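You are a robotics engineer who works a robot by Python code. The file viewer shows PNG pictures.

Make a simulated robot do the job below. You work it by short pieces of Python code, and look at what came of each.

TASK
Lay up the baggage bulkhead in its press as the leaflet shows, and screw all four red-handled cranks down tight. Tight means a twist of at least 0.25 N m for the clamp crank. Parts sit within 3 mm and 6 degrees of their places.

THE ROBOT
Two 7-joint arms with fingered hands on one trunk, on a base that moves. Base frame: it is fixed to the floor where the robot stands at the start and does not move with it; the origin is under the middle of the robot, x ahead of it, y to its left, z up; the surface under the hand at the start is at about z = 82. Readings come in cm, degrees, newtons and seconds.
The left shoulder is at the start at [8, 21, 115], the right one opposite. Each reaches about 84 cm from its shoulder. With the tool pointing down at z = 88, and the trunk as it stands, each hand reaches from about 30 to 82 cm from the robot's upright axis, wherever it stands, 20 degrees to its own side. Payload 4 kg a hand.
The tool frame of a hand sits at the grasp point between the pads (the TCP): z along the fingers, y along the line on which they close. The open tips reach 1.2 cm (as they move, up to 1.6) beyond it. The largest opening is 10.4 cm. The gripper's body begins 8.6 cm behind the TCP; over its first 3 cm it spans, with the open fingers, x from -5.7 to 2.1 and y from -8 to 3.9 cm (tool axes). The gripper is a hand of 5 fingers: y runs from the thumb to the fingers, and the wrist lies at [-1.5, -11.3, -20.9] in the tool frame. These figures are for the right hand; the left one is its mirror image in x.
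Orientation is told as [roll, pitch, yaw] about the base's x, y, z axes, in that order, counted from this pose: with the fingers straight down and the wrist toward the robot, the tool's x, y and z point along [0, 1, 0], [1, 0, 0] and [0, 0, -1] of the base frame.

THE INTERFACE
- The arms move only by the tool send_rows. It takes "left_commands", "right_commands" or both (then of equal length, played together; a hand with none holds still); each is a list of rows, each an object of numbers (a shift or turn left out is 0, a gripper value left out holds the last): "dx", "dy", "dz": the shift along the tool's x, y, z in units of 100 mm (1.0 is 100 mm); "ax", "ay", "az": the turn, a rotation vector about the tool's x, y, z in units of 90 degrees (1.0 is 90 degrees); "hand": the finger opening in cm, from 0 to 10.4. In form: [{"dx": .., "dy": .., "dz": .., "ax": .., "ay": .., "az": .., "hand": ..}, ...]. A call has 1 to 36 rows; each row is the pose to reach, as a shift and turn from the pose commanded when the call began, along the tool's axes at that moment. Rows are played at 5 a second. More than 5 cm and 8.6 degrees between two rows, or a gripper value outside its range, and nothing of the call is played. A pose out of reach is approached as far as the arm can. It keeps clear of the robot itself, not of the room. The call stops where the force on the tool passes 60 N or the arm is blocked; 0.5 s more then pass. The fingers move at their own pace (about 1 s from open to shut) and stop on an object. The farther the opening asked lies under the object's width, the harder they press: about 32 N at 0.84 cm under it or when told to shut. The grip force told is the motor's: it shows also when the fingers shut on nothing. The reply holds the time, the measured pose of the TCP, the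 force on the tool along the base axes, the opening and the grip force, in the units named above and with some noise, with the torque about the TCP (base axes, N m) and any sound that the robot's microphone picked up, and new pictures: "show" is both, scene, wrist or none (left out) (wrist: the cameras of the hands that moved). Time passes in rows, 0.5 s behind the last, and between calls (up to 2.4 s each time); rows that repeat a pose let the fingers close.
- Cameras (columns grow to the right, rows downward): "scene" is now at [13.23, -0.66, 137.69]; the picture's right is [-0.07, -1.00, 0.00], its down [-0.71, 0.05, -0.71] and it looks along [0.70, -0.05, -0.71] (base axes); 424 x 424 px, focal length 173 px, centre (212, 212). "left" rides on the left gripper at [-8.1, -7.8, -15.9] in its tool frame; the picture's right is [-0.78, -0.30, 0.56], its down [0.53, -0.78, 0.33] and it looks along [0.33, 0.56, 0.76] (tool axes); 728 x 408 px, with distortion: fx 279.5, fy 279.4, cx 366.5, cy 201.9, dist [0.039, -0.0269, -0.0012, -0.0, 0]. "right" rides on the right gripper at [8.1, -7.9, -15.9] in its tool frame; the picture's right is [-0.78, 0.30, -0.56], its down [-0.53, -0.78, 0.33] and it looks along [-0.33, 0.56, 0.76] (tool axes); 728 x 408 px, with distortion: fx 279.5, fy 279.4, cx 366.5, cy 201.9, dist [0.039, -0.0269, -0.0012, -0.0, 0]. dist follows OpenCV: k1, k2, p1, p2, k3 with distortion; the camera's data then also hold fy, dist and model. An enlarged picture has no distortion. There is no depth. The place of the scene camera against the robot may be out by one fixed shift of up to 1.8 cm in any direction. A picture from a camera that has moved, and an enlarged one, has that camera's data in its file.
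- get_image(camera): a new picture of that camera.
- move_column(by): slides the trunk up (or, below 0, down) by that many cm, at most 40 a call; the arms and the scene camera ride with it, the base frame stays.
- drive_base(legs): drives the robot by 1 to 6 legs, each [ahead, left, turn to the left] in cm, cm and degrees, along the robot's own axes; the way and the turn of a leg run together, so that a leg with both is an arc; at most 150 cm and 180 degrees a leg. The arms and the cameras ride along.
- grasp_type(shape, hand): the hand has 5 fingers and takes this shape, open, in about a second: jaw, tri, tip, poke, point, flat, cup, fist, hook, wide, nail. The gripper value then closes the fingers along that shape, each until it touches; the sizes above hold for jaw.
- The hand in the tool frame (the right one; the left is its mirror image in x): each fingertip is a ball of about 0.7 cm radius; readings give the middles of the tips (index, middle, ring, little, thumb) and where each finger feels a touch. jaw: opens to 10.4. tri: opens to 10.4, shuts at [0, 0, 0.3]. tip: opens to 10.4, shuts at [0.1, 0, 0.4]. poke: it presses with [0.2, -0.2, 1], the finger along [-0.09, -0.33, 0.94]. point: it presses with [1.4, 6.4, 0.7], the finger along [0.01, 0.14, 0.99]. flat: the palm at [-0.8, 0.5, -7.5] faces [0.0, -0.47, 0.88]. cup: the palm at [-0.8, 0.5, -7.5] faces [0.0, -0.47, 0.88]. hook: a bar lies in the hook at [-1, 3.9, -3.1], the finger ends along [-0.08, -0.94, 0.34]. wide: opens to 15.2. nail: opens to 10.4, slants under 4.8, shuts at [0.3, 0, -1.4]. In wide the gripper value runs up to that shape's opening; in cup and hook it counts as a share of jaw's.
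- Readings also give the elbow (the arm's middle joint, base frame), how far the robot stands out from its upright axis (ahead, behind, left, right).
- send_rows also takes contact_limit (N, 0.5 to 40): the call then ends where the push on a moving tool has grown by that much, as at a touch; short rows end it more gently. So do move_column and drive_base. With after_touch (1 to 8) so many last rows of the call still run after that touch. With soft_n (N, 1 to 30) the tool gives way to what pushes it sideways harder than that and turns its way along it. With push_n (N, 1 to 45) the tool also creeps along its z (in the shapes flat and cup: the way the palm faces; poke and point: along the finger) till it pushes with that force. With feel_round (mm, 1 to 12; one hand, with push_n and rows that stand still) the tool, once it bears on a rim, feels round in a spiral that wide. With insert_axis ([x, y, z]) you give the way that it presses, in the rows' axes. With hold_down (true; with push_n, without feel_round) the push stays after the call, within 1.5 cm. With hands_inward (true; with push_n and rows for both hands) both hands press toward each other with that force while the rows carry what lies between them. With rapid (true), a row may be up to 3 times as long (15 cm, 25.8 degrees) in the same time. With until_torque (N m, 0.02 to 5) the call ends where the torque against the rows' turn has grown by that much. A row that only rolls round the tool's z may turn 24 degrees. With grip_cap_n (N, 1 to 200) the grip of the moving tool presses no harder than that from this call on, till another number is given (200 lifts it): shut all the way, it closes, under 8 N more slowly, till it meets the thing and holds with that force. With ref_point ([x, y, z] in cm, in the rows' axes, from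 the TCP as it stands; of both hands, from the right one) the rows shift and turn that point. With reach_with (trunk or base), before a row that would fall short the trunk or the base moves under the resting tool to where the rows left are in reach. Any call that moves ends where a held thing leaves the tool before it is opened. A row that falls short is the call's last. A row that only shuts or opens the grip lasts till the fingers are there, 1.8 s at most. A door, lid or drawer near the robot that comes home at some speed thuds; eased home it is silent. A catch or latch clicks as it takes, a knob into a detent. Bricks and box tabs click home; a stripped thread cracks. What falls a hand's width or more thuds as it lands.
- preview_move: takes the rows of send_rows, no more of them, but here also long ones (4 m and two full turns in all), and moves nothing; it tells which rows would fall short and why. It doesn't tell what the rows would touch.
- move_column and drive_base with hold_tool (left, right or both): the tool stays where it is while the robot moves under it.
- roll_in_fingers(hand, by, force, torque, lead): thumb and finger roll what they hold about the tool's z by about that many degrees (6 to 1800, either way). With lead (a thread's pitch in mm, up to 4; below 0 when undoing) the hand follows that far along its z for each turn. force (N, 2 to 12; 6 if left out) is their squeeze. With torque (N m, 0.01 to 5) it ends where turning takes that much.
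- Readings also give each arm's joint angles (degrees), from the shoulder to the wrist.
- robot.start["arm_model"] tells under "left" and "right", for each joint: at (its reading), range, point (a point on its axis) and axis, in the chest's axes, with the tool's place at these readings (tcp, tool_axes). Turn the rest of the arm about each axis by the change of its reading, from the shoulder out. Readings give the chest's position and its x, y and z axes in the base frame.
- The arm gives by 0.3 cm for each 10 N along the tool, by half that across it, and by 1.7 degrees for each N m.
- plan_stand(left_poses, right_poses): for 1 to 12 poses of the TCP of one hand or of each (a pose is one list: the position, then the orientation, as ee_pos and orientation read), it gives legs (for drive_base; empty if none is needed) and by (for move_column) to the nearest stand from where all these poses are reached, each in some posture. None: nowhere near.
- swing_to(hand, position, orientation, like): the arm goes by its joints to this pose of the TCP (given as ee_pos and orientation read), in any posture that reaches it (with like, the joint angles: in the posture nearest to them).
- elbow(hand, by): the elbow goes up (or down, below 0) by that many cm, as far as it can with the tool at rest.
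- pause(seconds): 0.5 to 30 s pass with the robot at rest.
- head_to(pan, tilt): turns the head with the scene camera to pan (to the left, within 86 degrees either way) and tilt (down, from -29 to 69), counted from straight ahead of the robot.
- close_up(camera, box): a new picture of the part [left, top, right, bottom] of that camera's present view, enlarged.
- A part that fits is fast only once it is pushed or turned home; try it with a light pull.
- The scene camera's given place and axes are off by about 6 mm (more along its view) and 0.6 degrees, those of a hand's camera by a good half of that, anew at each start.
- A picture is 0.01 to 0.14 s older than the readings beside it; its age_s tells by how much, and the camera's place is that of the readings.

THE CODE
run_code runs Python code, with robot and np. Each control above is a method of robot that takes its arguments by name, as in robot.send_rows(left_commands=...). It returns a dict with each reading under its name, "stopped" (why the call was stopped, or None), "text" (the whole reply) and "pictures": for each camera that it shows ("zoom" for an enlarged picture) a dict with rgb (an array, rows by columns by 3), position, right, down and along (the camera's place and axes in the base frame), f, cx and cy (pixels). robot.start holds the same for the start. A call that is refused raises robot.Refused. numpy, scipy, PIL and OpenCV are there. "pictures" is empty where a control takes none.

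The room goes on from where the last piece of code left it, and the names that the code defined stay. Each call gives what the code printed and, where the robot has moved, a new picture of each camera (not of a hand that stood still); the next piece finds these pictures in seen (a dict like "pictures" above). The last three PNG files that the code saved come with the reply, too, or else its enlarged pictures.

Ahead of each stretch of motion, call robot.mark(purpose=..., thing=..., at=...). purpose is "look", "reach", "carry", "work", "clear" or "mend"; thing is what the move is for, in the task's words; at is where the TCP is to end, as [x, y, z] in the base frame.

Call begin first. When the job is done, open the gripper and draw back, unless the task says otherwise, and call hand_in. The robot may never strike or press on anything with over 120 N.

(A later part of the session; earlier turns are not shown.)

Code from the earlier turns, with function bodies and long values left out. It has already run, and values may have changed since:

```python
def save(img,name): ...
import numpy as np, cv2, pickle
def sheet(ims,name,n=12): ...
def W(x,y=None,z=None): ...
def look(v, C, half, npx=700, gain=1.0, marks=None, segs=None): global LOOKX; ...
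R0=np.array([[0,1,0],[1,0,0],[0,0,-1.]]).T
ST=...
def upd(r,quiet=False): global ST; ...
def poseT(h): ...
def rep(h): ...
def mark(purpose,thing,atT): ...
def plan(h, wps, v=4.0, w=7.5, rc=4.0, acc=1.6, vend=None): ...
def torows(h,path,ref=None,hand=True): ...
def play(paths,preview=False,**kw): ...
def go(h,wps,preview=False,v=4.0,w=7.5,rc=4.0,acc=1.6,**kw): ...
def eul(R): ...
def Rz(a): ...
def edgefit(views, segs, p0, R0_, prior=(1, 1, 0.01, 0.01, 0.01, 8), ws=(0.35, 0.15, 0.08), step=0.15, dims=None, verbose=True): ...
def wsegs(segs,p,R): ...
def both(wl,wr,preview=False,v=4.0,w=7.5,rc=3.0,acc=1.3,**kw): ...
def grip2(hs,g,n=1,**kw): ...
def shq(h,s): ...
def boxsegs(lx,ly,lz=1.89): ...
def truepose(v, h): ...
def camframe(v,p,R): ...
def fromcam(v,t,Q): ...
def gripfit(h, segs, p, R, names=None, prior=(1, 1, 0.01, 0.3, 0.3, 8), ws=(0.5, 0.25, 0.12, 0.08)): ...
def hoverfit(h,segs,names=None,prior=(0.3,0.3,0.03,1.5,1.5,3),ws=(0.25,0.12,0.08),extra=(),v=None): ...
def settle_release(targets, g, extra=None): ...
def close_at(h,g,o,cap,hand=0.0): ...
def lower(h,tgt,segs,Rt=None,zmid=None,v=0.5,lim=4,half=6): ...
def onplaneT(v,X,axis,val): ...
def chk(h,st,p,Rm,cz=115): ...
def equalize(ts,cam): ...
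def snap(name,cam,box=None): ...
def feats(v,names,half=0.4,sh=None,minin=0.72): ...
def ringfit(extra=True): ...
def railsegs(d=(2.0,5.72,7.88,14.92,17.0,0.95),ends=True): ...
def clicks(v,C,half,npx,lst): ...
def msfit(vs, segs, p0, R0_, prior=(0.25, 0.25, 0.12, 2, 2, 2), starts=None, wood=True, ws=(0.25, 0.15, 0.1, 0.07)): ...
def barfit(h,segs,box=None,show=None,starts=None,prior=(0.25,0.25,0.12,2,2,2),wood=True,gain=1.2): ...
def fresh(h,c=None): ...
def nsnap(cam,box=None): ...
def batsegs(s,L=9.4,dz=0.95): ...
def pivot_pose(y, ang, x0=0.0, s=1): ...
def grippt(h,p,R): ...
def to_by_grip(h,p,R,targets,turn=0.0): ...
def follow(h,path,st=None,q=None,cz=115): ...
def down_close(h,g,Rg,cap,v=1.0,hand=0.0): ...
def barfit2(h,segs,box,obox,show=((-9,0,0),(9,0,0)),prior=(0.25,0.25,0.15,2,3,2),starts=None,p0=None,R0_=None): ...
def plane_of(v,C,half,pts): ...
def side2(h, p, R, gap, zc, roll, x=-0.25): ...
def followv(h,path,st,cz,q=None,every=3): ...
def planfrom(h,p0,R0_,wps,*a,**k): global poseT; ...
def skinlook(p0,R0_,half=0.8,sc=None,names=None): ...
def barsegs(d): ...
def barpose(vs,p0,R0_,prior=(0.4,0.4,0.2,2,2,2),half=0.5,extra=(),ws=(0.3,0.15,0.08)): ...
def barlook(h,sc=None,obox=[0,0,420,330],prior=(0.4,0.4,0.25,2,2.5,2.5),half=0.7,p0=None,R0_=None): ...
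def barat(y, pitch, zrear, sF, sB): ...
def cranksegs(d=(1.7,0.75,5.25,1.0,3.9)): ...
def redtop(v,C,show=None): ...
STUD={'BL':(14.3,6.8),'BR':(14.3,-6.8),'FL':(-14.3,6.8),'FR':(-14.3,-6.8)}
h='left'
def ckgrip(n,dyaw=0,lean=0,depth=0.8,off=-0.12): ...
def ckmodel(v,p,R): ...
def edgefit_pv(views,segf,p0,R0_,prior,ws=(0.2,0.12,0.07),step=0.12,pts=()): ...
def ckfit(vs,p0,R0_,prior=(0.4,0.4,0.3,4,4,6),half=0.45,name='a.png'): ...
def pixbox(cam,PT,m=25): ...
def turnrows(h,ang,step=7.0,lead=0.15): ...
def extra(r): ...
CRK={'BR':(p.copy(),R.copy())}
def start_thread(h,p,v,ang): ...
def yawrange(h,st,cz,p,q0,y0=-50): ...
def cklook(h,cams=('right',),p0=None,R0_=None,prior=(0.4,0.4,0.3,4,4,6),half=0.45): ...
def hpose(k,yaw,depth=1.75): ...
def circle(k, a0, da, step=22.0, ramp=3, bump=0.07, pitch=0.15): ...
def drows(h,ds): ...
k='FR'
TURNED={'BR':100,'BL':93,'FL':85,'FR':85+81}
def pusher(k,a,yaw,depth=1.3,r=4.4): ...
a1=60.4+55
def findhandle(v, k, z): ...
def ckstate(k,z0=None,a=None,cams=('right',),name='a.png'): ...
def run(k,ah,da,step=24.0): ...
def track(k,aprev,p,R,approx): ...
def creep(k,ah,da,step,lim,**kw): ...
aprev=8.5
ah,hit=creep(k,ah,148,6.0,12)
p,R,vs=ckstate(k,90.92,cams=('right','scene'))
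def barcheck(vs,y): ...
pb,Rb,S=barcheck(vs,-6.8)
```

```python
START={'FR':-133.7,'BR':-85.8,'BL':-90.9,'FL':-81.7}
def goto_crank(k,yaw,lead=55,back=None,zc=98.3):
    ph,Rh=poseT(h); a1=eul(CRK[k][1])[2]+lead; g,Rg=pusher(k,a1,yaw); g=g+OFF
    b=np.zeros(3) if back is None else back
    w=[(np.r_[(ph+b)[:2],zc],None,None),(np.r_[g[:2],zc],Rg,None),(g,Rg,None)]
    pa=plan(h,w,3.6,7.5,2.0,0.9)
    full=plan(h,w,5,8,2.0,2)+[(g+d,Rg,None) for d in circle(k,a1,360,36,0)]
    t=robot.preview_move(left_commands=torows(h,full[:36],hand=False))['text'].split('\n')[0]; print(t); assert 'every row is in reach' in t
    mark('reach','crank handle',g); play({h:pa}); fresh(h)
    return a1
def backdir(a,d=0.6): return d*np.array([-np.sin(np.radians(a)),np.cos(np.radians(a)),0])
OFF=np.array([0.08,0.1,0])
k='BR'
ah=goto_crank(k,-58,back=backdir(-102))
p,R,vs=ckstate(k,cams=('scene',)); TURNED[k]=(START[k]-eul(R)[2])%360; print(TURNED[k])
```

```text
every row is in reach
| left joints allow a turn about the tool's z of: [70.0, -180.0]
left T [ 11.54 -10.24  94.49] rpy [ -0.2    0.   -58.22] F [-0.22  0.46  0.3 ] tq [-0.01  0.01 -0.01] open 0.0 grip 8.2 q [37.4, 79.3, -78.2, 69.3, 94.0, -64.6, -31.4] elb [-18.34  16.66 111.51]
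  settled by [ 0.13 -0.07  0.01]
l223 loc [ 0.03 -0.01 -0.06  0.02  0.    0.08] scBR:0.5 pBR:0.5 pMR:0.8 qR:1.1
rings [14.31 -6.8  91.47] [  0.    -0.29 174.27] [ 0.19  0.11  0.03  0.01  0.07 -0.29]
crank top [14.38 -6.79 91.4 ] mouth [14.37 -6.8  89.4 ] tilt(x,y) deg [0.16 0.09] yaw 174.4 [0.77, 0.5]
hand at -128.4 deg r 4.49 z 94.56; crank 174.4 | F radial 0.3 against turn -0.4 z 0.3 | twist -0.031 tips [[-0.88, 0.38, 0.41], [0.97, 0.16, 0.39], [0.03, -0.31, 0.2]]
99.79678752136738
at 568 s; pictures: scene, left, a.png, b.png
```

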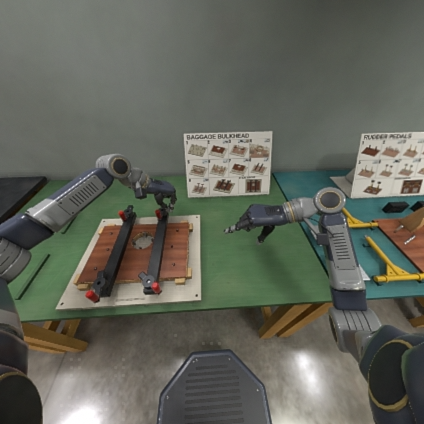

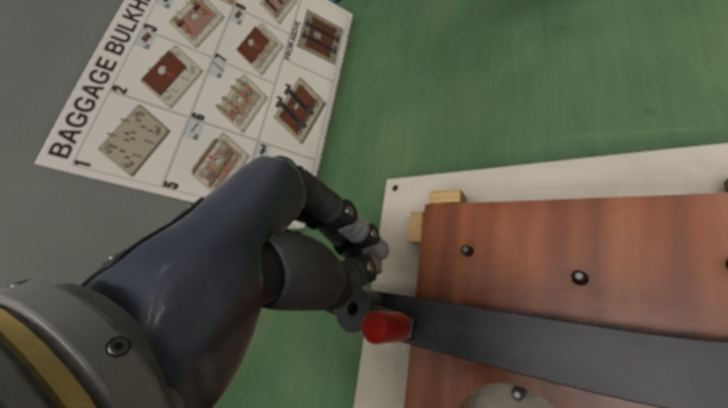

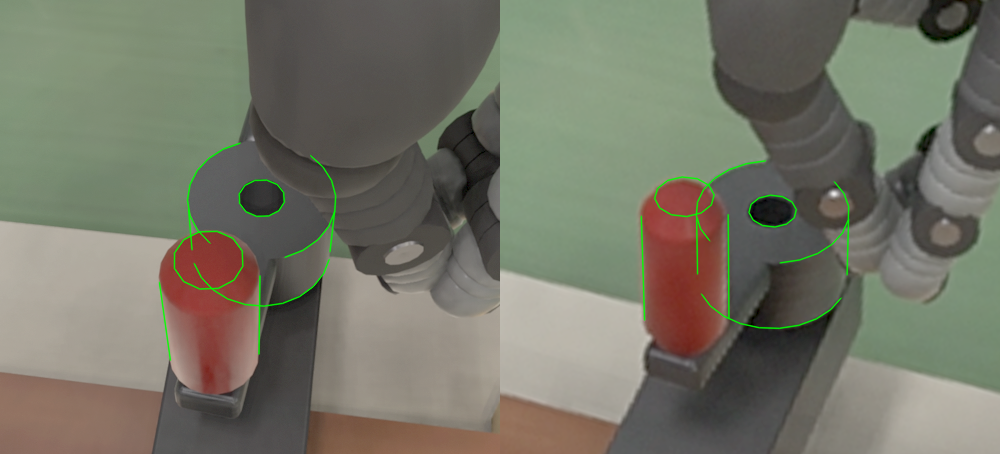

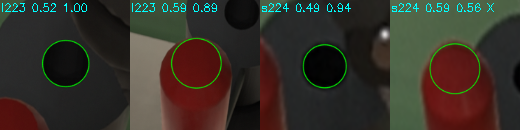

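```python
aprev=eul(R)[2]; ah+=1.0
ah=run(k,ah,640); ah=run(k,ah,635)
p,R,vs=ckstate(k,90.94,cams=('scene',)); track(k,aprev,p,R,1260); print(ah)
```

```text
| left joints allow a turn about the tool's z of: [30.0, -150.0]
left T [ 17.09 -10.18  94.25] rpy [ -0.1   -0.   -58.12] F [0.36 1.02 0.3 ] tq [0. 0. 0.] open 0.0 grip 8.2 q [27.5, 81.6, -76.3, 50.1, 98.2, -65.7, -41.4] elb [-14.95  12.81 112.21]
574.4 None
| left joints allow a turn about the tool's z of: [20.0, -150.0]
left T [17.98 -4.23 93.93] rpy [ -0.2    0.   -58.12] F [-0.73  0.85  0.8 ] tq [-0.01 -0.02  0.  ] open 0.0 grip 8.2 q [30.7, 80.9, -74.4, 43.9, 100.4, -69.1, -51.0] elb [-16.    14.14 112.39]
580.9 [[-0.87, 1.6, -0.65], [0.19, 2.02, -0.64], None, None, None]
  settled by [0.12 0.07 0.13]
l225 loc [ 0.12 -0.14 -0.01  0.02 -0.03  0.03] scBR:0.2 qB:0.3 qR:0.5
rings [14.3  -6.8  90.94] [ 0.  0. -2.] [ 0.08  0.12  0.11 -0.11]
crank top [14.31 -6.8  90.92] mouth [14.31 -6.8  88.92] tilt(x,y) deg [-0.01  0.16] yaw 0.2 [0.63, 0.45]
hand at 34.2 deg r 4.43 z 94.04; crank 0.2 | F radial -0.7 against turn 0.9 z 0.8 | twist 0.049 tips [[-0.9, 0.26, 0.35], [0.86, 0.34, 0.39], [0.0, -0.29, 0.37]]
turned by 1254 total 1354 -> expected top 90.941, measured 90.916
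-1044.6813022003355
at 581 s; pictures: scene, left, a.png, b.png
```

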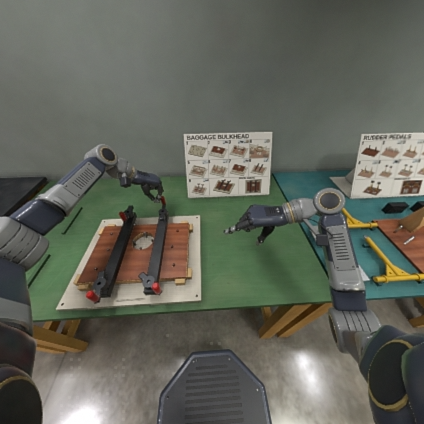

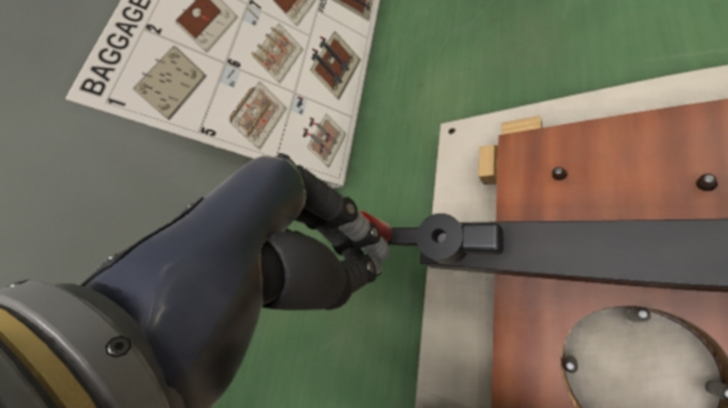

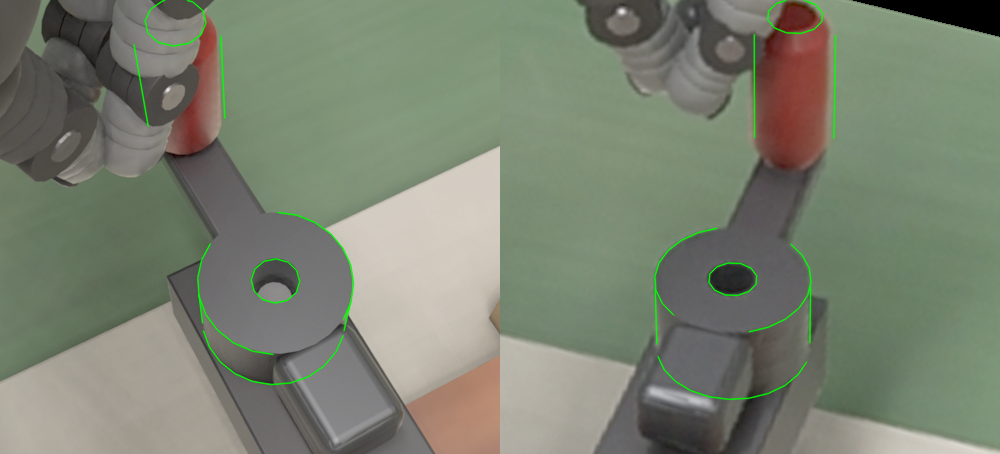

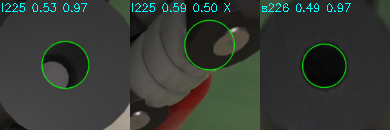

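```python
def creep2(k,ah,angs,lim,**kw):
    mark('work','crank',poseT(h)[0]); p0=poseT(h)[0]; u=lambda a:np.array([np.cos(np.radians(a)),np.sin(np.radians(a)),0])
    ds=[4.4*(u(ah-t)-u(ah))+[0,0,-0.15*t/360] for t in angs]
    r=upd(robot.send_rows(left_commands=drows(h,ds),contact_limit=lim,**kw)); extra(r); rep(h); print(ST['time'],r.get('left_touch'))
    if not r['stopped']: return ah-angs[-1],False
    d=poseT(h)[0]-p0+4.4*u(ah); a=np.degrees(np.arctan2(d[1],d[0]))
    return ah-(ah-a+20)%360+20,True
aprev=1.5
angs=list(np.cumsum([6]*13+[2.5]*23))
ah,hit=creep2(k,ah,angs,8); print(ah,hit)
p,R,vs=ckstate(k,90.9,cams=('scene',)); track(k,aprev,p,R,100)
```

```text
| left joints allow a turn about the tool's z of: [50.0, -170.0]
left T [ 13.63 -11.13  93.84] rpy [ -0.2    0.   -58.22] F [3.18 0.08 0.8 ] tq [-0.01  0.03  0.02] open 0.0 grip 8.0 q [33.4, 81.1, -80.1, 63.1, 97.2, -62.8, -33.8] elb [-16.71  15.15 112.02]
588.9 None
-1180.1813022003355 False
  settled by [-0.03  0.01  0.15]
l227 loc [ 0.   -0.15  0.05  0.06 -0.04  0.06] scBR:0.7 pBR:1.0 pMR:0.6
rings [14.32 -6.8  90.86] [   0.     -0.08 -128.09] [ 0.17  0.16  0.23  0.17  0.13 -0.17  0.15 -0.31]
crank top [14.37 -6.78 90.82] mouth [14.37 -6.78 88.82] tilt(x,y) deg [ 0.05 -0.21] yaw -128.0 [0.84, 0.43]
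hand at -99.7 deg r 4.53 z 93.99; crank -128.0 | F radial -2.0 against turn 2.5 z 0.8 | twist 0.161 tips [[-0.88, 0.35, 0.38], [0.85, 0.3, 0.41], [-0.04, -0.26, 0.21]]
turned by 129 total 1483 -> expected top 90.887, measured 90.822
at 594 s; pictures: scene, left, a.png, b.png
```

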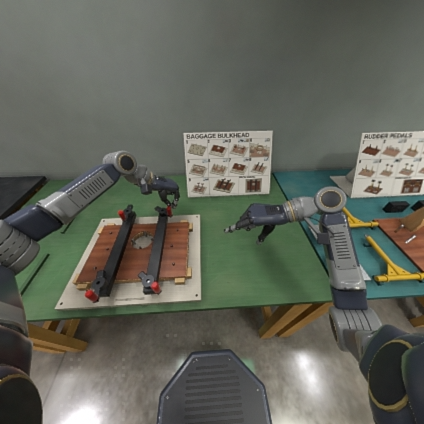

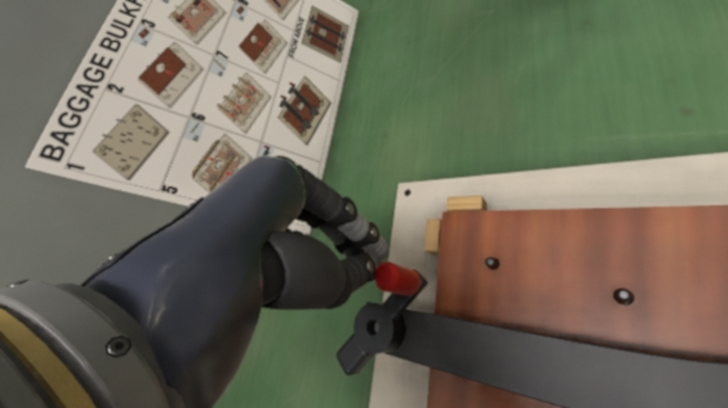

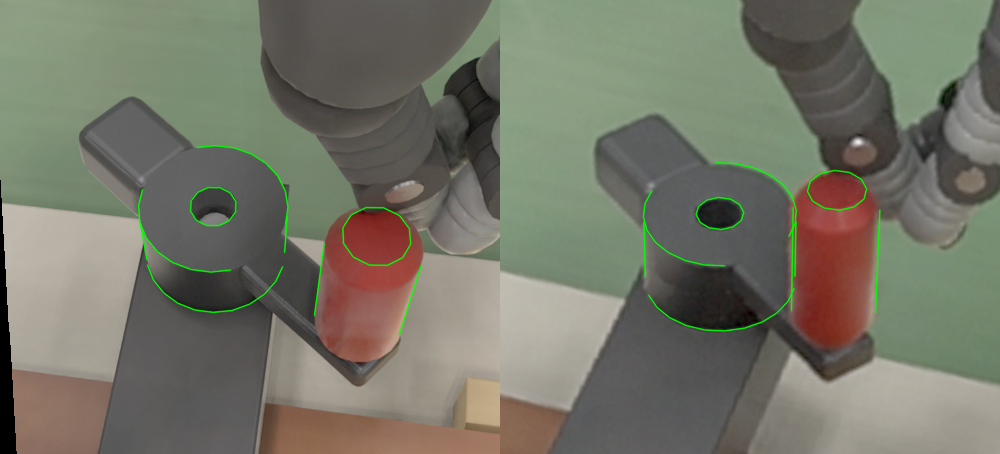

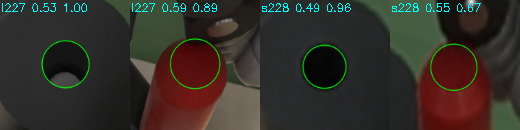

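```python
def tighten(k,ah,da,dyaw,lim,step=3.0,still=3):
    mark('work','crank',poseT(h)[0]); p0,Rh=poseT(h); u=lambda a:np.array([np.cos(np.radians(a)),np.sin(np.radians(a)),0])
    n=int(np.ceil(da/step)); ts=list(np.arange(1,n+1)/n)+[1.0]*still
    pa=[(p0+4.4*(u(ah-t*da)-u(ah))+[0,0,-0.15*t*da/360],Rz(dyaw*t)@Rh,None) for t in ts]
    rows=torows(h,pa,hand=False); t=robot.preview_move(left_commands=rows)['text'].split('\n')[0]; assert 'every row is in reach' in t,t
    r=upd(robot.send_rows(left_commands=rows,contact_limit=lim)); extra(r); rep(h)
    print({kk:vv for kk,vv in r.items() if kk.startswith(h) and ('force' in kk or 'torque' in kk or 'touch' in kk)})
    if 'left_mean force' in r: ST['left_force']=r['left_mean force']
    if not r['stopped']: return ah-da,False
    d=poseT(h)[0]-p0+4.4*u(ah); a=np.degrees(np.arctan2(d[1],d[0]))
    return ah-(ah-a+20)%360+20,True
aprev=eul(R)[2]
ah,hit=tighten(k,ah,45,-45,8); print(ah,hit)
p,R,vs=ckstate(k,90.87,cams=('scene',)); track(k,aprev,p,R,40)
```

```text
| left joints allow a turn about the tool's z of: [30.0, -230.0]
left T [10.82 -9.72 93.92] rpy [  -0.1    -0.3  -103.52] F [ 4.1  -5.26  0.7 ] tq [ 0.04  0.01 -0.03] open 0.0 grip 7.7 q [23.0, 82.3, -75.1, 39.4, 110.7, -91.7, -86.9] elb [-13.64  10.57 112.77]
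{'left_force': [2.7, -6.1, 0.7], 'left_mean force': [2.79, -4.78, 1.31], 'left_wrist_torque': [0.04, 0.0, -0.03], 'left_gripper_force': 7.7}
-1225.1813022003355 False
  settled by [ 0.08 -0.18 -0.07]
l229 loc [-0.   -0.14 -0.16  0.07 -0.01  0.01] scFR:0.2 qF:0.3 qL:0.6 qR:0.6
rings [14.3  -6.81 90.9 ] [  -0.     -0.03 -165.28] [ 0.    0.02  0.   -0.  ]
crank top [14.3 -6.8 90.9] mouth [14.3 -6.8 88.9] tilt(x,y) deg [-0.13  0.01] yaw -165.1 [0.88, 0.43]
hand at -138.9 deg r 4.67 z 94.01; crank -165.1 | F radial -2.7 against turn 4.8 z 1.3 | twist 0.228 tips [[-0.88, 0.35, 0.38], [0.7, 0.44, 0.45], [0.11, -0.2, 0.2]]
turned by 37 total 1521 -> expected top 90.871, measured 90.901
at 598 s; pictures: scene, left, a.png, b.png
```

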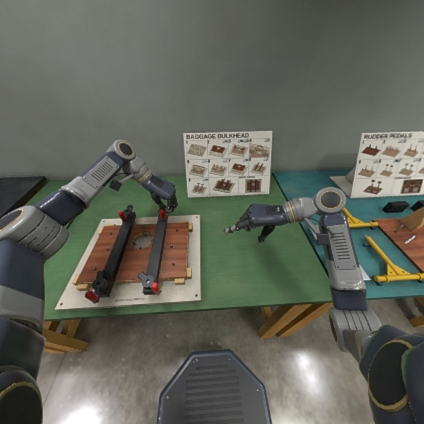

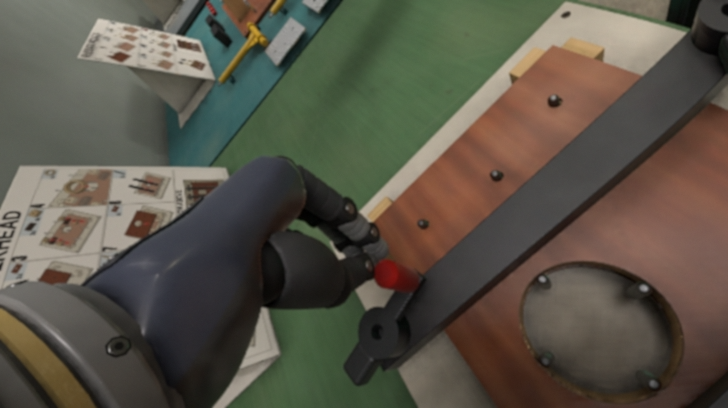

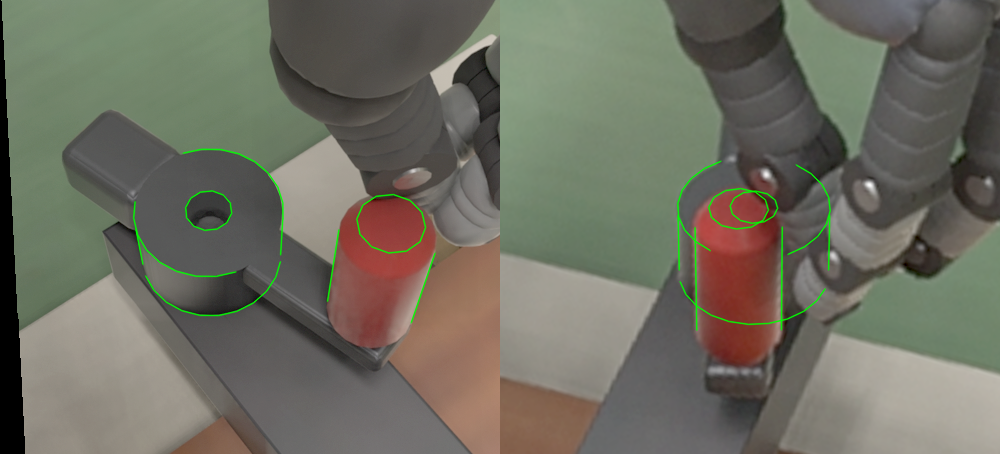

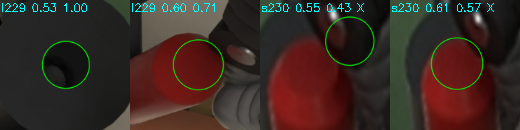

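```python
aprev=eul(R)[2]
ah,hit=tighten(k,ah,52,-45,8,still=4); print(ah,hit)
p,R,vs=ckstate(k,90.87,cams=('scene',)); track(k,aprev,p,R,45)
```

```text
Traceback (most recent call last):
  File "code185", line 2, in <module>
    ah,hit=tighten(k,ah,52,-45,8,still=4); print(ah,hit)
           ~~~~~~~^^^^^^^^^^^^^^^^^^^^^^^
  File "code184", line 5, in tighten
    rows=torows(h,pa,hand=False); t=robot.preview_move(left_commands=rows)['text'].split('\n')[0]; assert 'every row is in reach' in t,t
                                                                                                          ^^^^^^^^^^^^^^^^^^^^^^^^^^^^
AssertionError: left hand would fall short: row 17, 18, 19, 20, 21, 22 (row 17: joint 4, 5, 6 at its end (1 is at the shoulder); short by 0.4 cm and 3.0 degrees; no clear posture reaches the last pose from here; it does with the base 10.0 cm ahead and 0.0 to the left; it does with the tool turned by [-7.0, -13.0, 0.0] degrees about the base axes; with reach_with the robot looks for a place from which the rows are in reach)
at 598 s; pictures: scene
```

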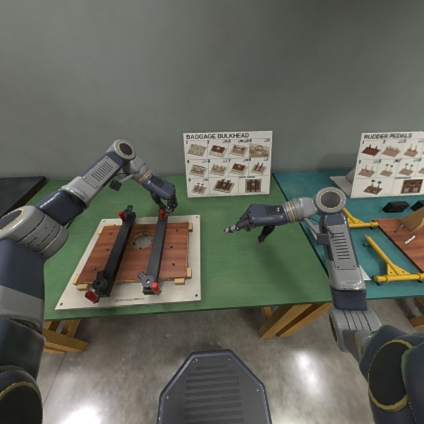

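```python
ah,hit=tighten(k,ah,52,-20,8,still=4); print(ah,hit)
p,R,vs=ckstate(k,90.87,cams=('scene',)); track(k,aprev,p,R,45)
```

```text
STOPPED: stopped in row 15 (left hand): the force on the tool changed by as much as was asked; the commanded pose now lies on the row's line, as far along as the tool got
| left joints allow a turn about the tool's z of: [20.0, -250.0] / stopped in row 15 (left hand): the force on the tool changed by as much as was asked; the commanded pose now lies on the row's line, as far along as the tool got
left T [ 9.78 -7.65 93.92] rpy [   0.1    -0.1  -118.42] F [ 1.36 -2.96  2.3 ] tq [ 0.04 -0.04  0.02] open 0.0 grip 8.0 q [19.2, 83.6, -74.6, 30.5, 109.5, -102.5, -103.7] elb [-12.84   9.12 113.35]
{'left_force': [0.6, -3.2, 2.3], 'left_wrist_torque': [0.03, -0.05, 0.02], 'left_gripper_force': 8.0}
-1256.8029142235455 True
  settled by [0.19 0.15 0.32]
l231 loc [ 0.01 -0.26  0.27  0.08 -0.03 -0.05] scFR:0.6 qF:0.4 qL:0.5 qR:0.7
rings [14.29 -6.81 90.9 ] [  0.   0. 164.] [0.   0.04]
crank top [14.3  -6.81 90.88] mouth [14.31 -6.82 88.88] tilt(x,y) deg [-0.15  0.01] yaw 166.2 [0.82, 0.39]
hand at -168.2 deg r 4.63 z 94.10; crank 166.2 | F radial -2.0 against turn 2.5 z 2.3 | twist 0.167 tips [[-0.88, 0.35, 0.38], [0.93, 0.46, 0.52], [0.15, 0.08, 0.2]]
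turned by 29 total 1549 -> expected top 90.859, measured 90.883
at 607 s; pictures: scene, left, a.png, b.png
```

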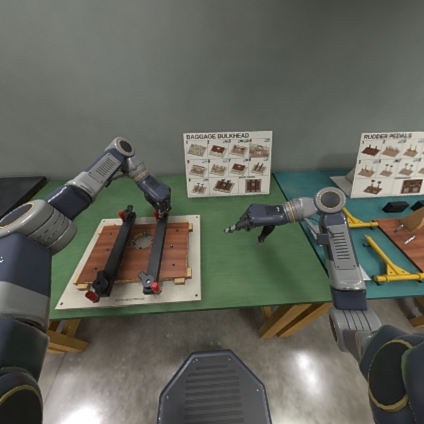

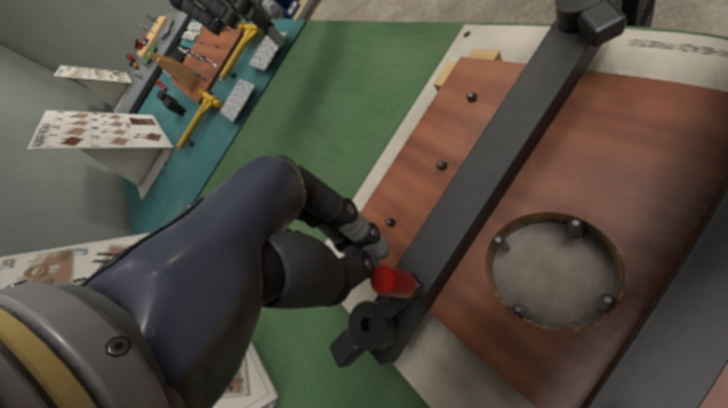

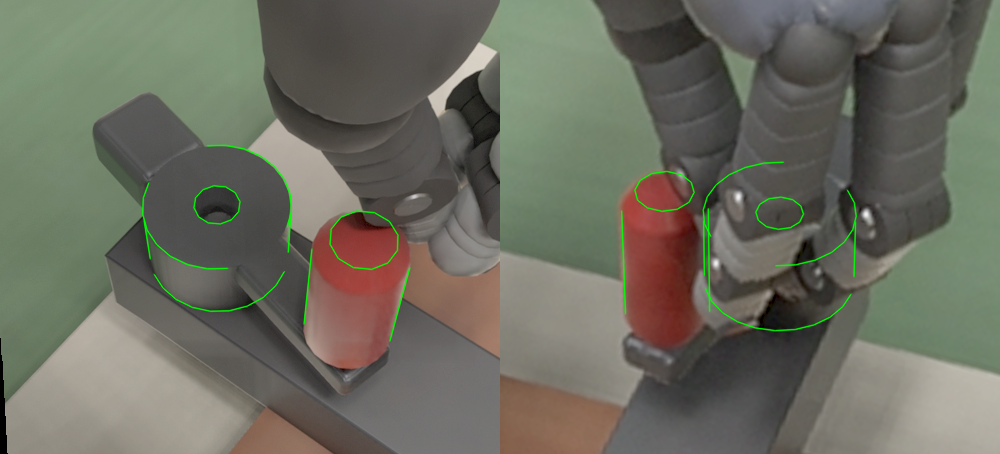

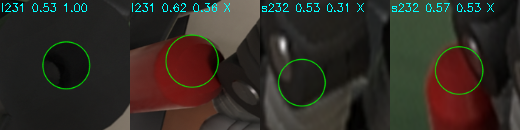

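```python
def wrench(k,a,side,ztop=90.88,depth=1.35):
    nest=np.array([1.5*side,-1.18,0.35]); Rh=Rz(a-220 if side>0 else a+37)@R0
    c=np.r_[np.array(STUD[k])+4.4*np.array([np.cos(np.radians(a)),np.sin(np.radians(a))]),ztop+4-depth]
    return c-Rh@nest,Rh
def wrench_go(k,a0,a1,side,lim=None,step=2.5,still=4,off=None):
    # rigid turn about the stud from where the hand stands
    p0,Rh=poseT(h); c=np.r_[STUD[k],0]+(OFF if off is None else off); n=int(np.ceil((a0-a1)/step))
    ts=list(np.arange(1,n+1)/n)+[1.0]*still
    pa=[(c+Rz((a1-a0)*t)@(p0-c),Rz((a1-a0)*t)@Rh,None) for t in ts]
    rows=torows(h,pa,hand=False); t=robot.preview_move(left_commands=rows)['text'].split('\n')[0]; assert 'every row is in reach' in t,t
    mark('work','crank',pa[-1][0])
    r=upd(robot.send_rows(left_commands=rows,**({'contact_limit':lim} if lim else {}))); extra(r); rep(h)
    print({kk:vv for kk,vv in r.items() if kk.startswith(h) and ('force' in kk or 'torque' in kk or 'touch' in kk)})
    if 'left_mean force' in r: ST['left_force']=r['left_mean force']
    return r
a=eul(R)[2]; aprev=a; ph,Rh=poseT(h); pt,Rt=truepose(vs[0],h); OFF=(ph-pt)*[1,1,0]; print(OFF)
g,Rg=wrench(k,a+6,1); g=g+OFF
gm,_=wrench(k,a+24,1); gm=gm+OFF
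mark('reach','crank handle',g)
go(h,[(gm,Rz(-88)@R0,None),(g+(gm-g)*0.3,Rg,None),(g,Rg,None)],v=1.0,w=7.5,rc=0.5,acc=0.5); fresh(h)
r=wrench_go(k,a+6,a-28,1,lim=13)
p,R,vs=ckstate(k,90.87,cams=('scene',)); track(k,aprev,p,R,25)
```

```text
[0.19 0.26 0.  ]
| left joints allow a turn about the tool's z of: [90.0, -180.0]
left T [ 9.65 -7.72 93.47] rpy [  0.     0.2  -47.92] F [-0.97 -0.24  0.2 ] tq [0.03 0.01 0.01] open 0.0 grip 8.3 q [45.1, 79.1, -82.2, 79.3, 88.1, -59.9, -17.4] elb [-21.12  19.25 111.58]
  settled by [ 0.16 -0.01  0.12]
STOPPED: stopped in row 12 (left hand): the force on the tool changed by as much as was asked; the commanded pose now lies on the row's line, as far along as the tool got
| left joints allow a turn about the tool's z of: [60.0, -210.0] / stopped in row 12 (left hand): the force on the tool changed by as much as was asked; the commanded pose now lies on the row's line, as far along as the tool got
left T [ 9.31 -6.58 93.49] rpy [ -0.3   -0.1  -73.92] F [-2.3  -4.39  0.1 ] tq [-0.03 -0.02  0.03] open 0.0 grip 7.7 q [40.6, 77.8, -76.1, 64.9, 102.7, -74.5, -54.4] elb [-19.43  17.84 110.25]
{'left_force': [-3.3, -3.7, 0.1], 'left_wrist_torque': [-0.03, -0.01, 0.03], 'left_gripper_force': 7.7}
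  settled by [0.02 0.17 0.21]
l233 loc [ 0.11 -0.11  0.09 -0.07 -0.07  0.01] scFR:0.2 scBR:0.3 pBR:1.2 qF:0.1 qR:0.7
crank top [14.29 -6.81 90.9 ] mouth [14.28 -6.81 88.9 ] tilt(x,y) deg [ 0.32 -0.14] yaw 154.6 [0.32, 0.48]
hand at 177.2 deg r 5.06 z 93.60; crank 154.6 | F radial 0.2 against turn 5.0 z 0.1 | twist 0.258 tips [[-1.0, 0.3, 0.44], [0.89, 0.28, 0.67], [-0.17, -0.04, 0.15]]
turned by 12 total 1561 -> expected top 90.855, measured 90.899
at 613 s; pictures: scene, left, a.png, b.png
```

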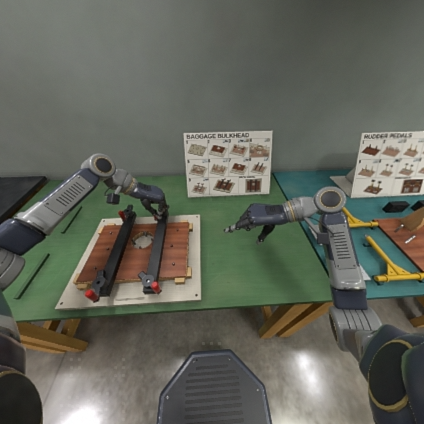

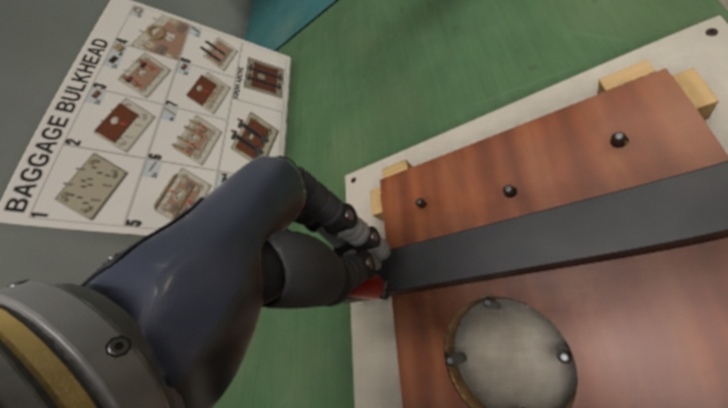

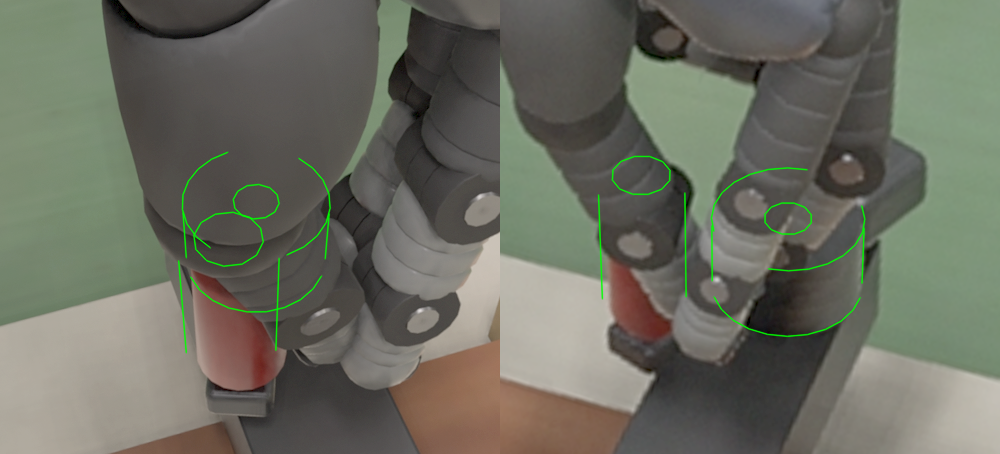

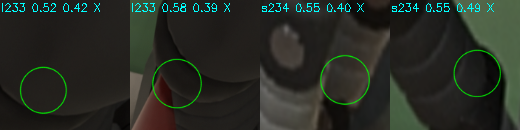

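```python
r=wrench_go(k,0,-4.5,1,step=1.5,still=5)
p,R,vs=ckstate(k,90.87,a=157,cams=('scene',))
```

```text
| left joints allow a turn about the tool's z of: [60.0, -210.0]
left T [ 9.19 -6.35 93.57] rpy [ -0.1   -0.2  -79.42] F [-5.26 -8.64 -0.2 ] tq [ 0.03 -0.04 -0.03] open 0.0 grip 7.7 q [38.9, 77.8, -75.1, 61.5, 104.3, -78.1, -61.1] elb [-18.87  17.04 110.38]
{'left_force': [-7.2, -7.1, -0.2], 'left_mean force': [-7.21, -6.72, 0.18], 'left_wrist_torque': [0.02, -0.05, -0.03], 'left_gripper_force': 7.7}
l235 loc [ 0.03 -0.14 -0.01  0.02  0.01  0.06] scFR:0.1 scBR:0.1 qF:0.4 qR:0.3
crank top [14.31 -6.8  90.86] mouth [14.32 -6.81 88.86] tilt(x,y) deg [-0.49  0.24] yaw 157.4 [0.45, 0.39]
hand at 176.2 deg r 5.15 z 93.61; crank 157.4 | F radial 1.8 against turn 9.7 z 0.2 | twist 0.414 tips [[-0.91, 0.4, 0.52], [0.89, 0.28, 0.67], [-0.15, -0.04, 0.22]]
at 615 s; pictures: scene, left, a.png, b.png
```

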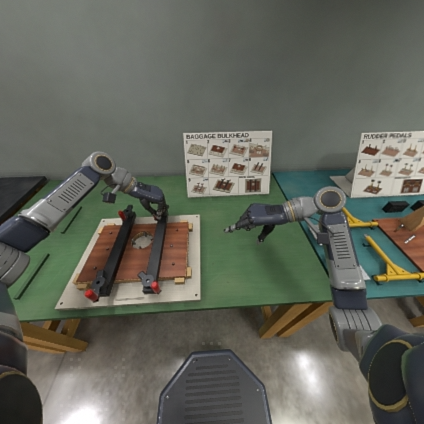

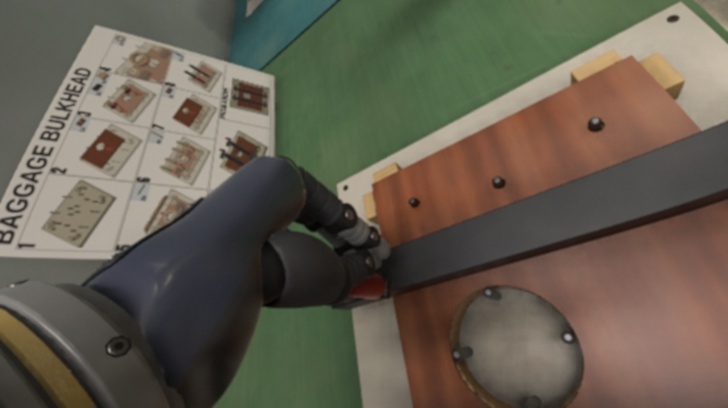

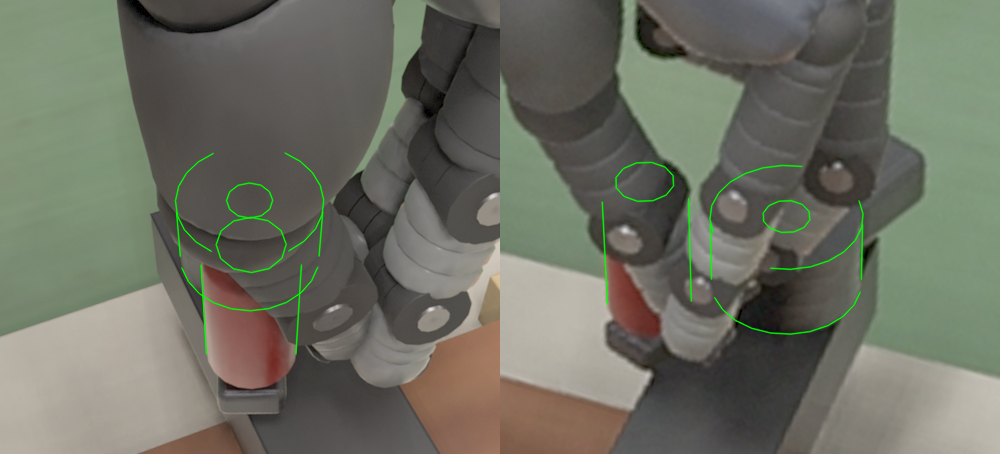

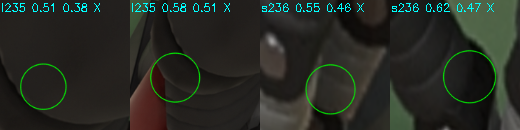

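```python
RESULT={'BR':0.42}
ph,Rh=poseT(h)
k='BL'; OFF=np.array([0.08,0.1,0])
def goto_crank(k,yaw,lead=55,back=None,zc=98.3):
    ph,Rh=poseT(h); a1=eul(CRK[k][1])[2]+lead; g,Rg=pusher(k,a1,yaw); g=g+OFF
    b=np.zeros(3) if back is None else back
    w=[(ph+b+[0,0,0.5],None,None),(np.r_[(ph+b)[:2],zc],None,None),(np.r_[g[:2],zc],Rg,None),(g,Rg,None)]
    pa=plan(h,w,3.6,7.5,2.0,0.9)
    full=plan(h,w,5,8,2.0,2)+[(g+d,Rg,None) for d in circle(k,a1,360,36,0)]
    t=robot.preview_move(left_commands=torows(h,full[:36],hand=False))['text'].split('\n')[0]; print(t); assert 'every row is in reach' in t
    mark('reach','crank handle',g); play({h:pa}); fresh(h)
    return a1
ah=goto_crank(k,-50,back=backdir(160,1.1))
p,R,vs=ckstate(k,91.47,cams=('scene',)); TURNED[k]=(START[k]-eul(R)[2])%360; print(TURNED[k])
pb=ckfit(vs,np.r_[STUD['BR'],90.87],Rz(157),prior=(0.02,0.02,0.15,0.3,0.3,8),name=None); CRK['BR']=pb
```

```text
every row is in reach
| left joints allow a turn about the tool's z of: [60.0, -180.0]
left T [11.78  4.06 94.47] rpy [ -0.1    0.3  -49.62] F [0.05 1.04 0.2 ] tq [-0.01  0.03  0.  ] open 0.0 grip 7.9 q [50.8, 79.0, -75.9, 64.6, 97.2, -68.9, -41.1] elb [-23.38  21.21 110.86]
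  settled by [0.09 0.07 0.03]
l237 loc [ 0.06 -0.17 -0.04  0.04 -0.09 -0.04] scBR:0.7 qF:0.6 qB:0.8 qL:0.6 qR:1.0
rings [14.3   6.8  91.46] [  0.     0.07 179.87] [ 0.01  0.01  0.16  0.22  0.12 -0.27]
crank top [14.33  6.8  91.43] mouth [14.33  6.79 89.43] tilt(x,y) deg [0.04 0.08] yaw -180.0 [0.72, 0.54]
hand at -131.9 deg r 3.81 z 94.56; crank -180.0 | F radial -0.0 against turn -1.0 z 0.2 | twist -0.025 tips [[-0.9, 0.39, 0.47], [0.87, 0.31, 0.41], [0.01, -0.07, 0.22]]
89.05577480760576
rings [14.29 -6.79 90.88] [ -0.    -0.02 157.84] [ 0.1   0.11  0.31  0.1   0.08 -0.18  0.03 -0.45]
crank top [14.32 -6.81 90.86] mouth [14.31 -6.81 88.86] tilt(x,y) deg [ 0.13 -0.12] yaw 157.6 [0.76, 0.5]
at 619 s; pictures: scene, left, a.png, b.png
```

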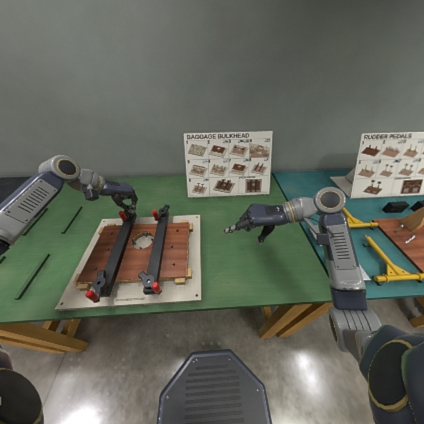

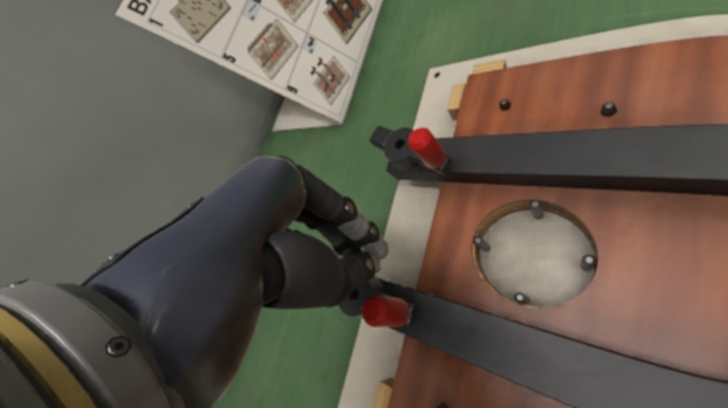

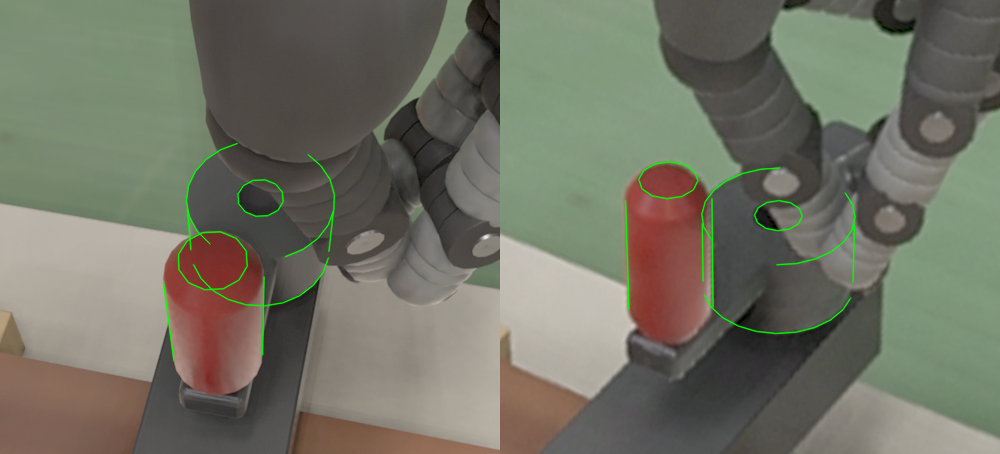

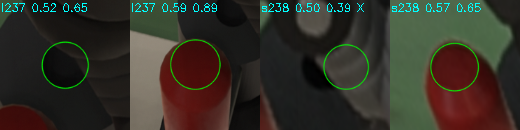

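```python
def run(k,ah,da,step=24.0,corr=None):
    mark('work','crank',poseT(h)[0]); ds=circle(k,ah,da,step,bump=0.1)
    if corr is not None: ds=[d+corr*min(1,(i+1)/3) for i,d in enumerate(ds)]
    r=upd(robot.send_rows(left_commands=drows(h,ds))); extra(r); rep(h); print(ST['time'],r.get('left_touch'))
    assert not r['stopped']
    return ah-da
def onto(k,v):
    pt,Rt=truepose(v,h); d=pt-np.r_[STUD[k],0]; a=np.degrees(np.arctan2(d[1],d[0]))%360
    return a,np.r_[d[:2]*(4.42/np.hypot(*d[:2])-1),0]
ah,corr=onto(k,vs[0]); print(ah,corr); aprev=180.0
ah=run(k,ah,683,corr=corr); ah=run(k,ah,683)
p,R,vs=ckstate(k,90.91,cams=('scene',)); track(k,aprev,p,R,1345); print(ah)
```

```text
228.432410914047 [-0.42 -0.47  0.  ]
| left joints allow a turn about the tool's z of: [50.0, -170.0]
left T [13.94  2.48 94.23] rpy [  0.3    0.2  -49.52] F [ 0.34 -2.18 -0.2 ] tq [-0.   -0.02  0.01] open 0.0 grip 7.9 q [46.3, 80.4, -77.5, 59.9, 98.5, -66.8, -41.5] elb [-21.33  20.22 112.1 ]
625.5 None
| left joints allow a turn about the tool's z of: [30.0, -160.0]
left T [16.63  3.03 93.92] rpy [  0.3    0.2  -49.52] F [ 0.58 -0.68  0.8 ] tq [-0.02  0.01  0.05] open 0.0 grip 8.4 q [41.0, 81.7, -76.9, 49.6, 100.7, -67.4, -46.8] elb [-19.21  17.73 112.45]
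632.4 None
  settled by [0.07 0.11 0.08]
l239 loc [ 0.01 -0.03  0.01  0.02 -0.05 -0.06] scBR:0.4 qF:0.4 qB:0.5 qL:0.2 qR:0.1
rings [14.3   6.8  90.91] [ -0.     0.05 -84.25] [ 0.12  0.13 -0.03  0.03  0.13 -0.21  0.01  0.03]
crank top [14.31  6.8  90.89] mouth [14.31  6.81 88.89] tilt(x,y) deg [ 0.14 -0.09] yaw -84.4 [0.88, 0.56]
hand at -57.2 deg r 4.40 z 93.98; crank -84.4 | F radial 0.7 against turn 0.5 z 0.8 | twist 0.055 tips [[-0.99, 0.21, 0.37], [0.81, 0.24, 0.53], [-0.14, -0.31, 0.25]]
turned by 1344 total 1434 -> expected top 90.908, measured 90.894
-1137.567589085953
at 637 s; pictures: scene, left, a.png, b.png
```

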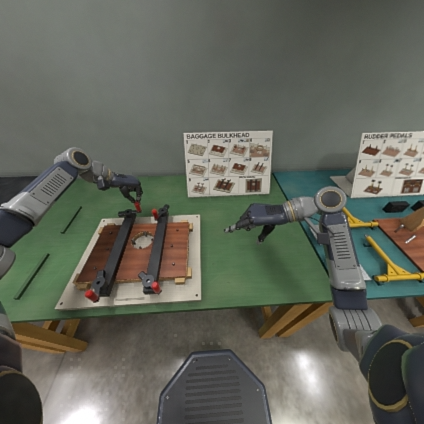

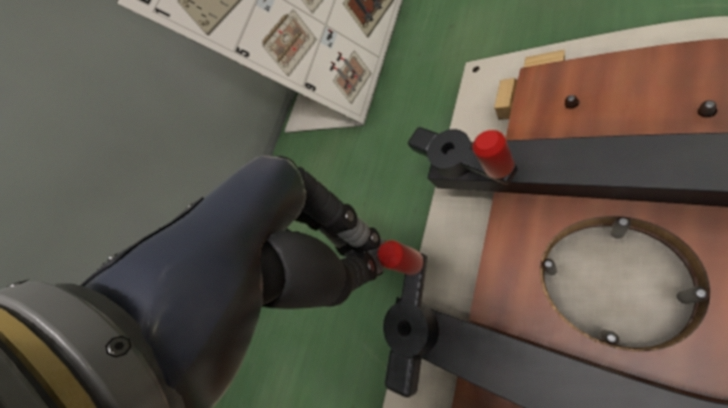

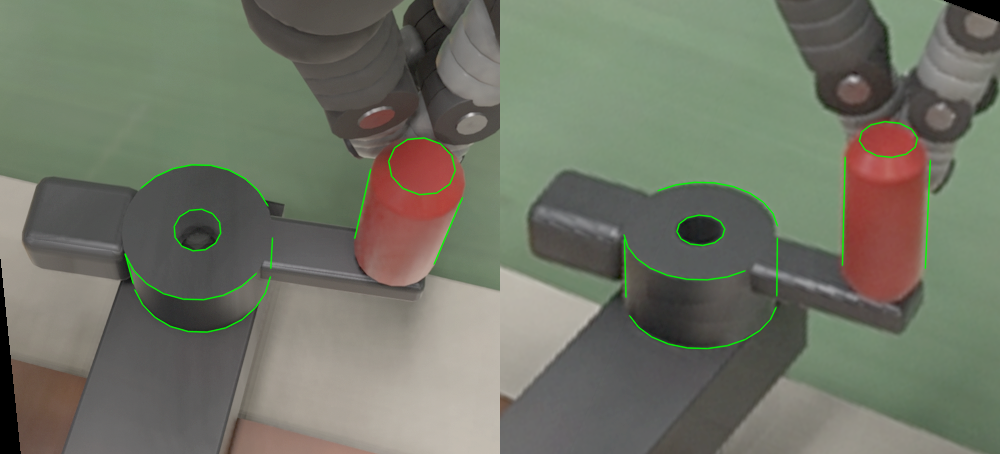

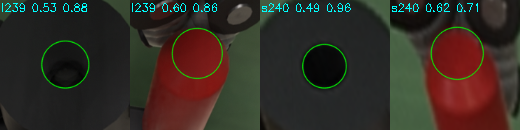

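```python
k='FL'
ah=goto_crank(k,-62,back=backdir(-57,0.6))
p,R,vs=ckstate(k,91.47,cams=('right','scene')); TURNED[k]=(START[k]-eul(R)[2])%360; print(TURNED[k]); print(onto(k,vs[0]))
```

```text
every row is in reach
| left joints allow a turn about the tool's z of: [170.0, -60.0]
left T [-15.91   2.77  94.42] rpy [  0.    -0.1  -61.62] F [ 0.32 -1.26 -0.3 ] tq [0.02 0.   0.05] open 0.0 grip 8.1 q [99.0, 71.2, -83.7, 121.4, 101.2, -76.5, -41.7] elb [-46.78  25.1  107.07]
  settled by [0.03 0.08 0.05]
l241 loc [ 0.02 -0.15  0.12  0.03 -0.08  0.08] scFR:0.3 scBR:0.5 pML:0.0 pFR:0.3
  settled by [-0.28 -0.03  0.03]
r242 loc [ 0.    0.09 -0.03 -0.   -0.17 -0.01] scFR:0.3 pMR:1.5 pFR:0.4 qB:2.7
rings [-14.3    6.81  91.49] [   0.      0.19 -166.94] [-0.02 -0.01  0.26 -0.06 -0.04  0.02 -0.    0.01 -0.07 -0.18]
crank top [-14.29   6.81  91.48] mouth [-14.29   6.82  89.48] tilt(x,y) deg [-0.09 -0.03] yaw -167.0 [0.8, 0.77, 0.54]
hand at -111.2 deg r 4.45 z 94.43; crank -167.0 | F radial -0.0 against turn 1.3 z -0.3 | twist 0.083 tips [[-0.79, 0.06, 0.39], [0.88, 0.32, 0.41], [0.13, -0.5, 0.28]]
85.27239467906502
(np.float64(248.84479452917702), array([0.  , 0.01, 0.  ]))
at 652 s; pictures: scene, left, a.png, b.png
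```

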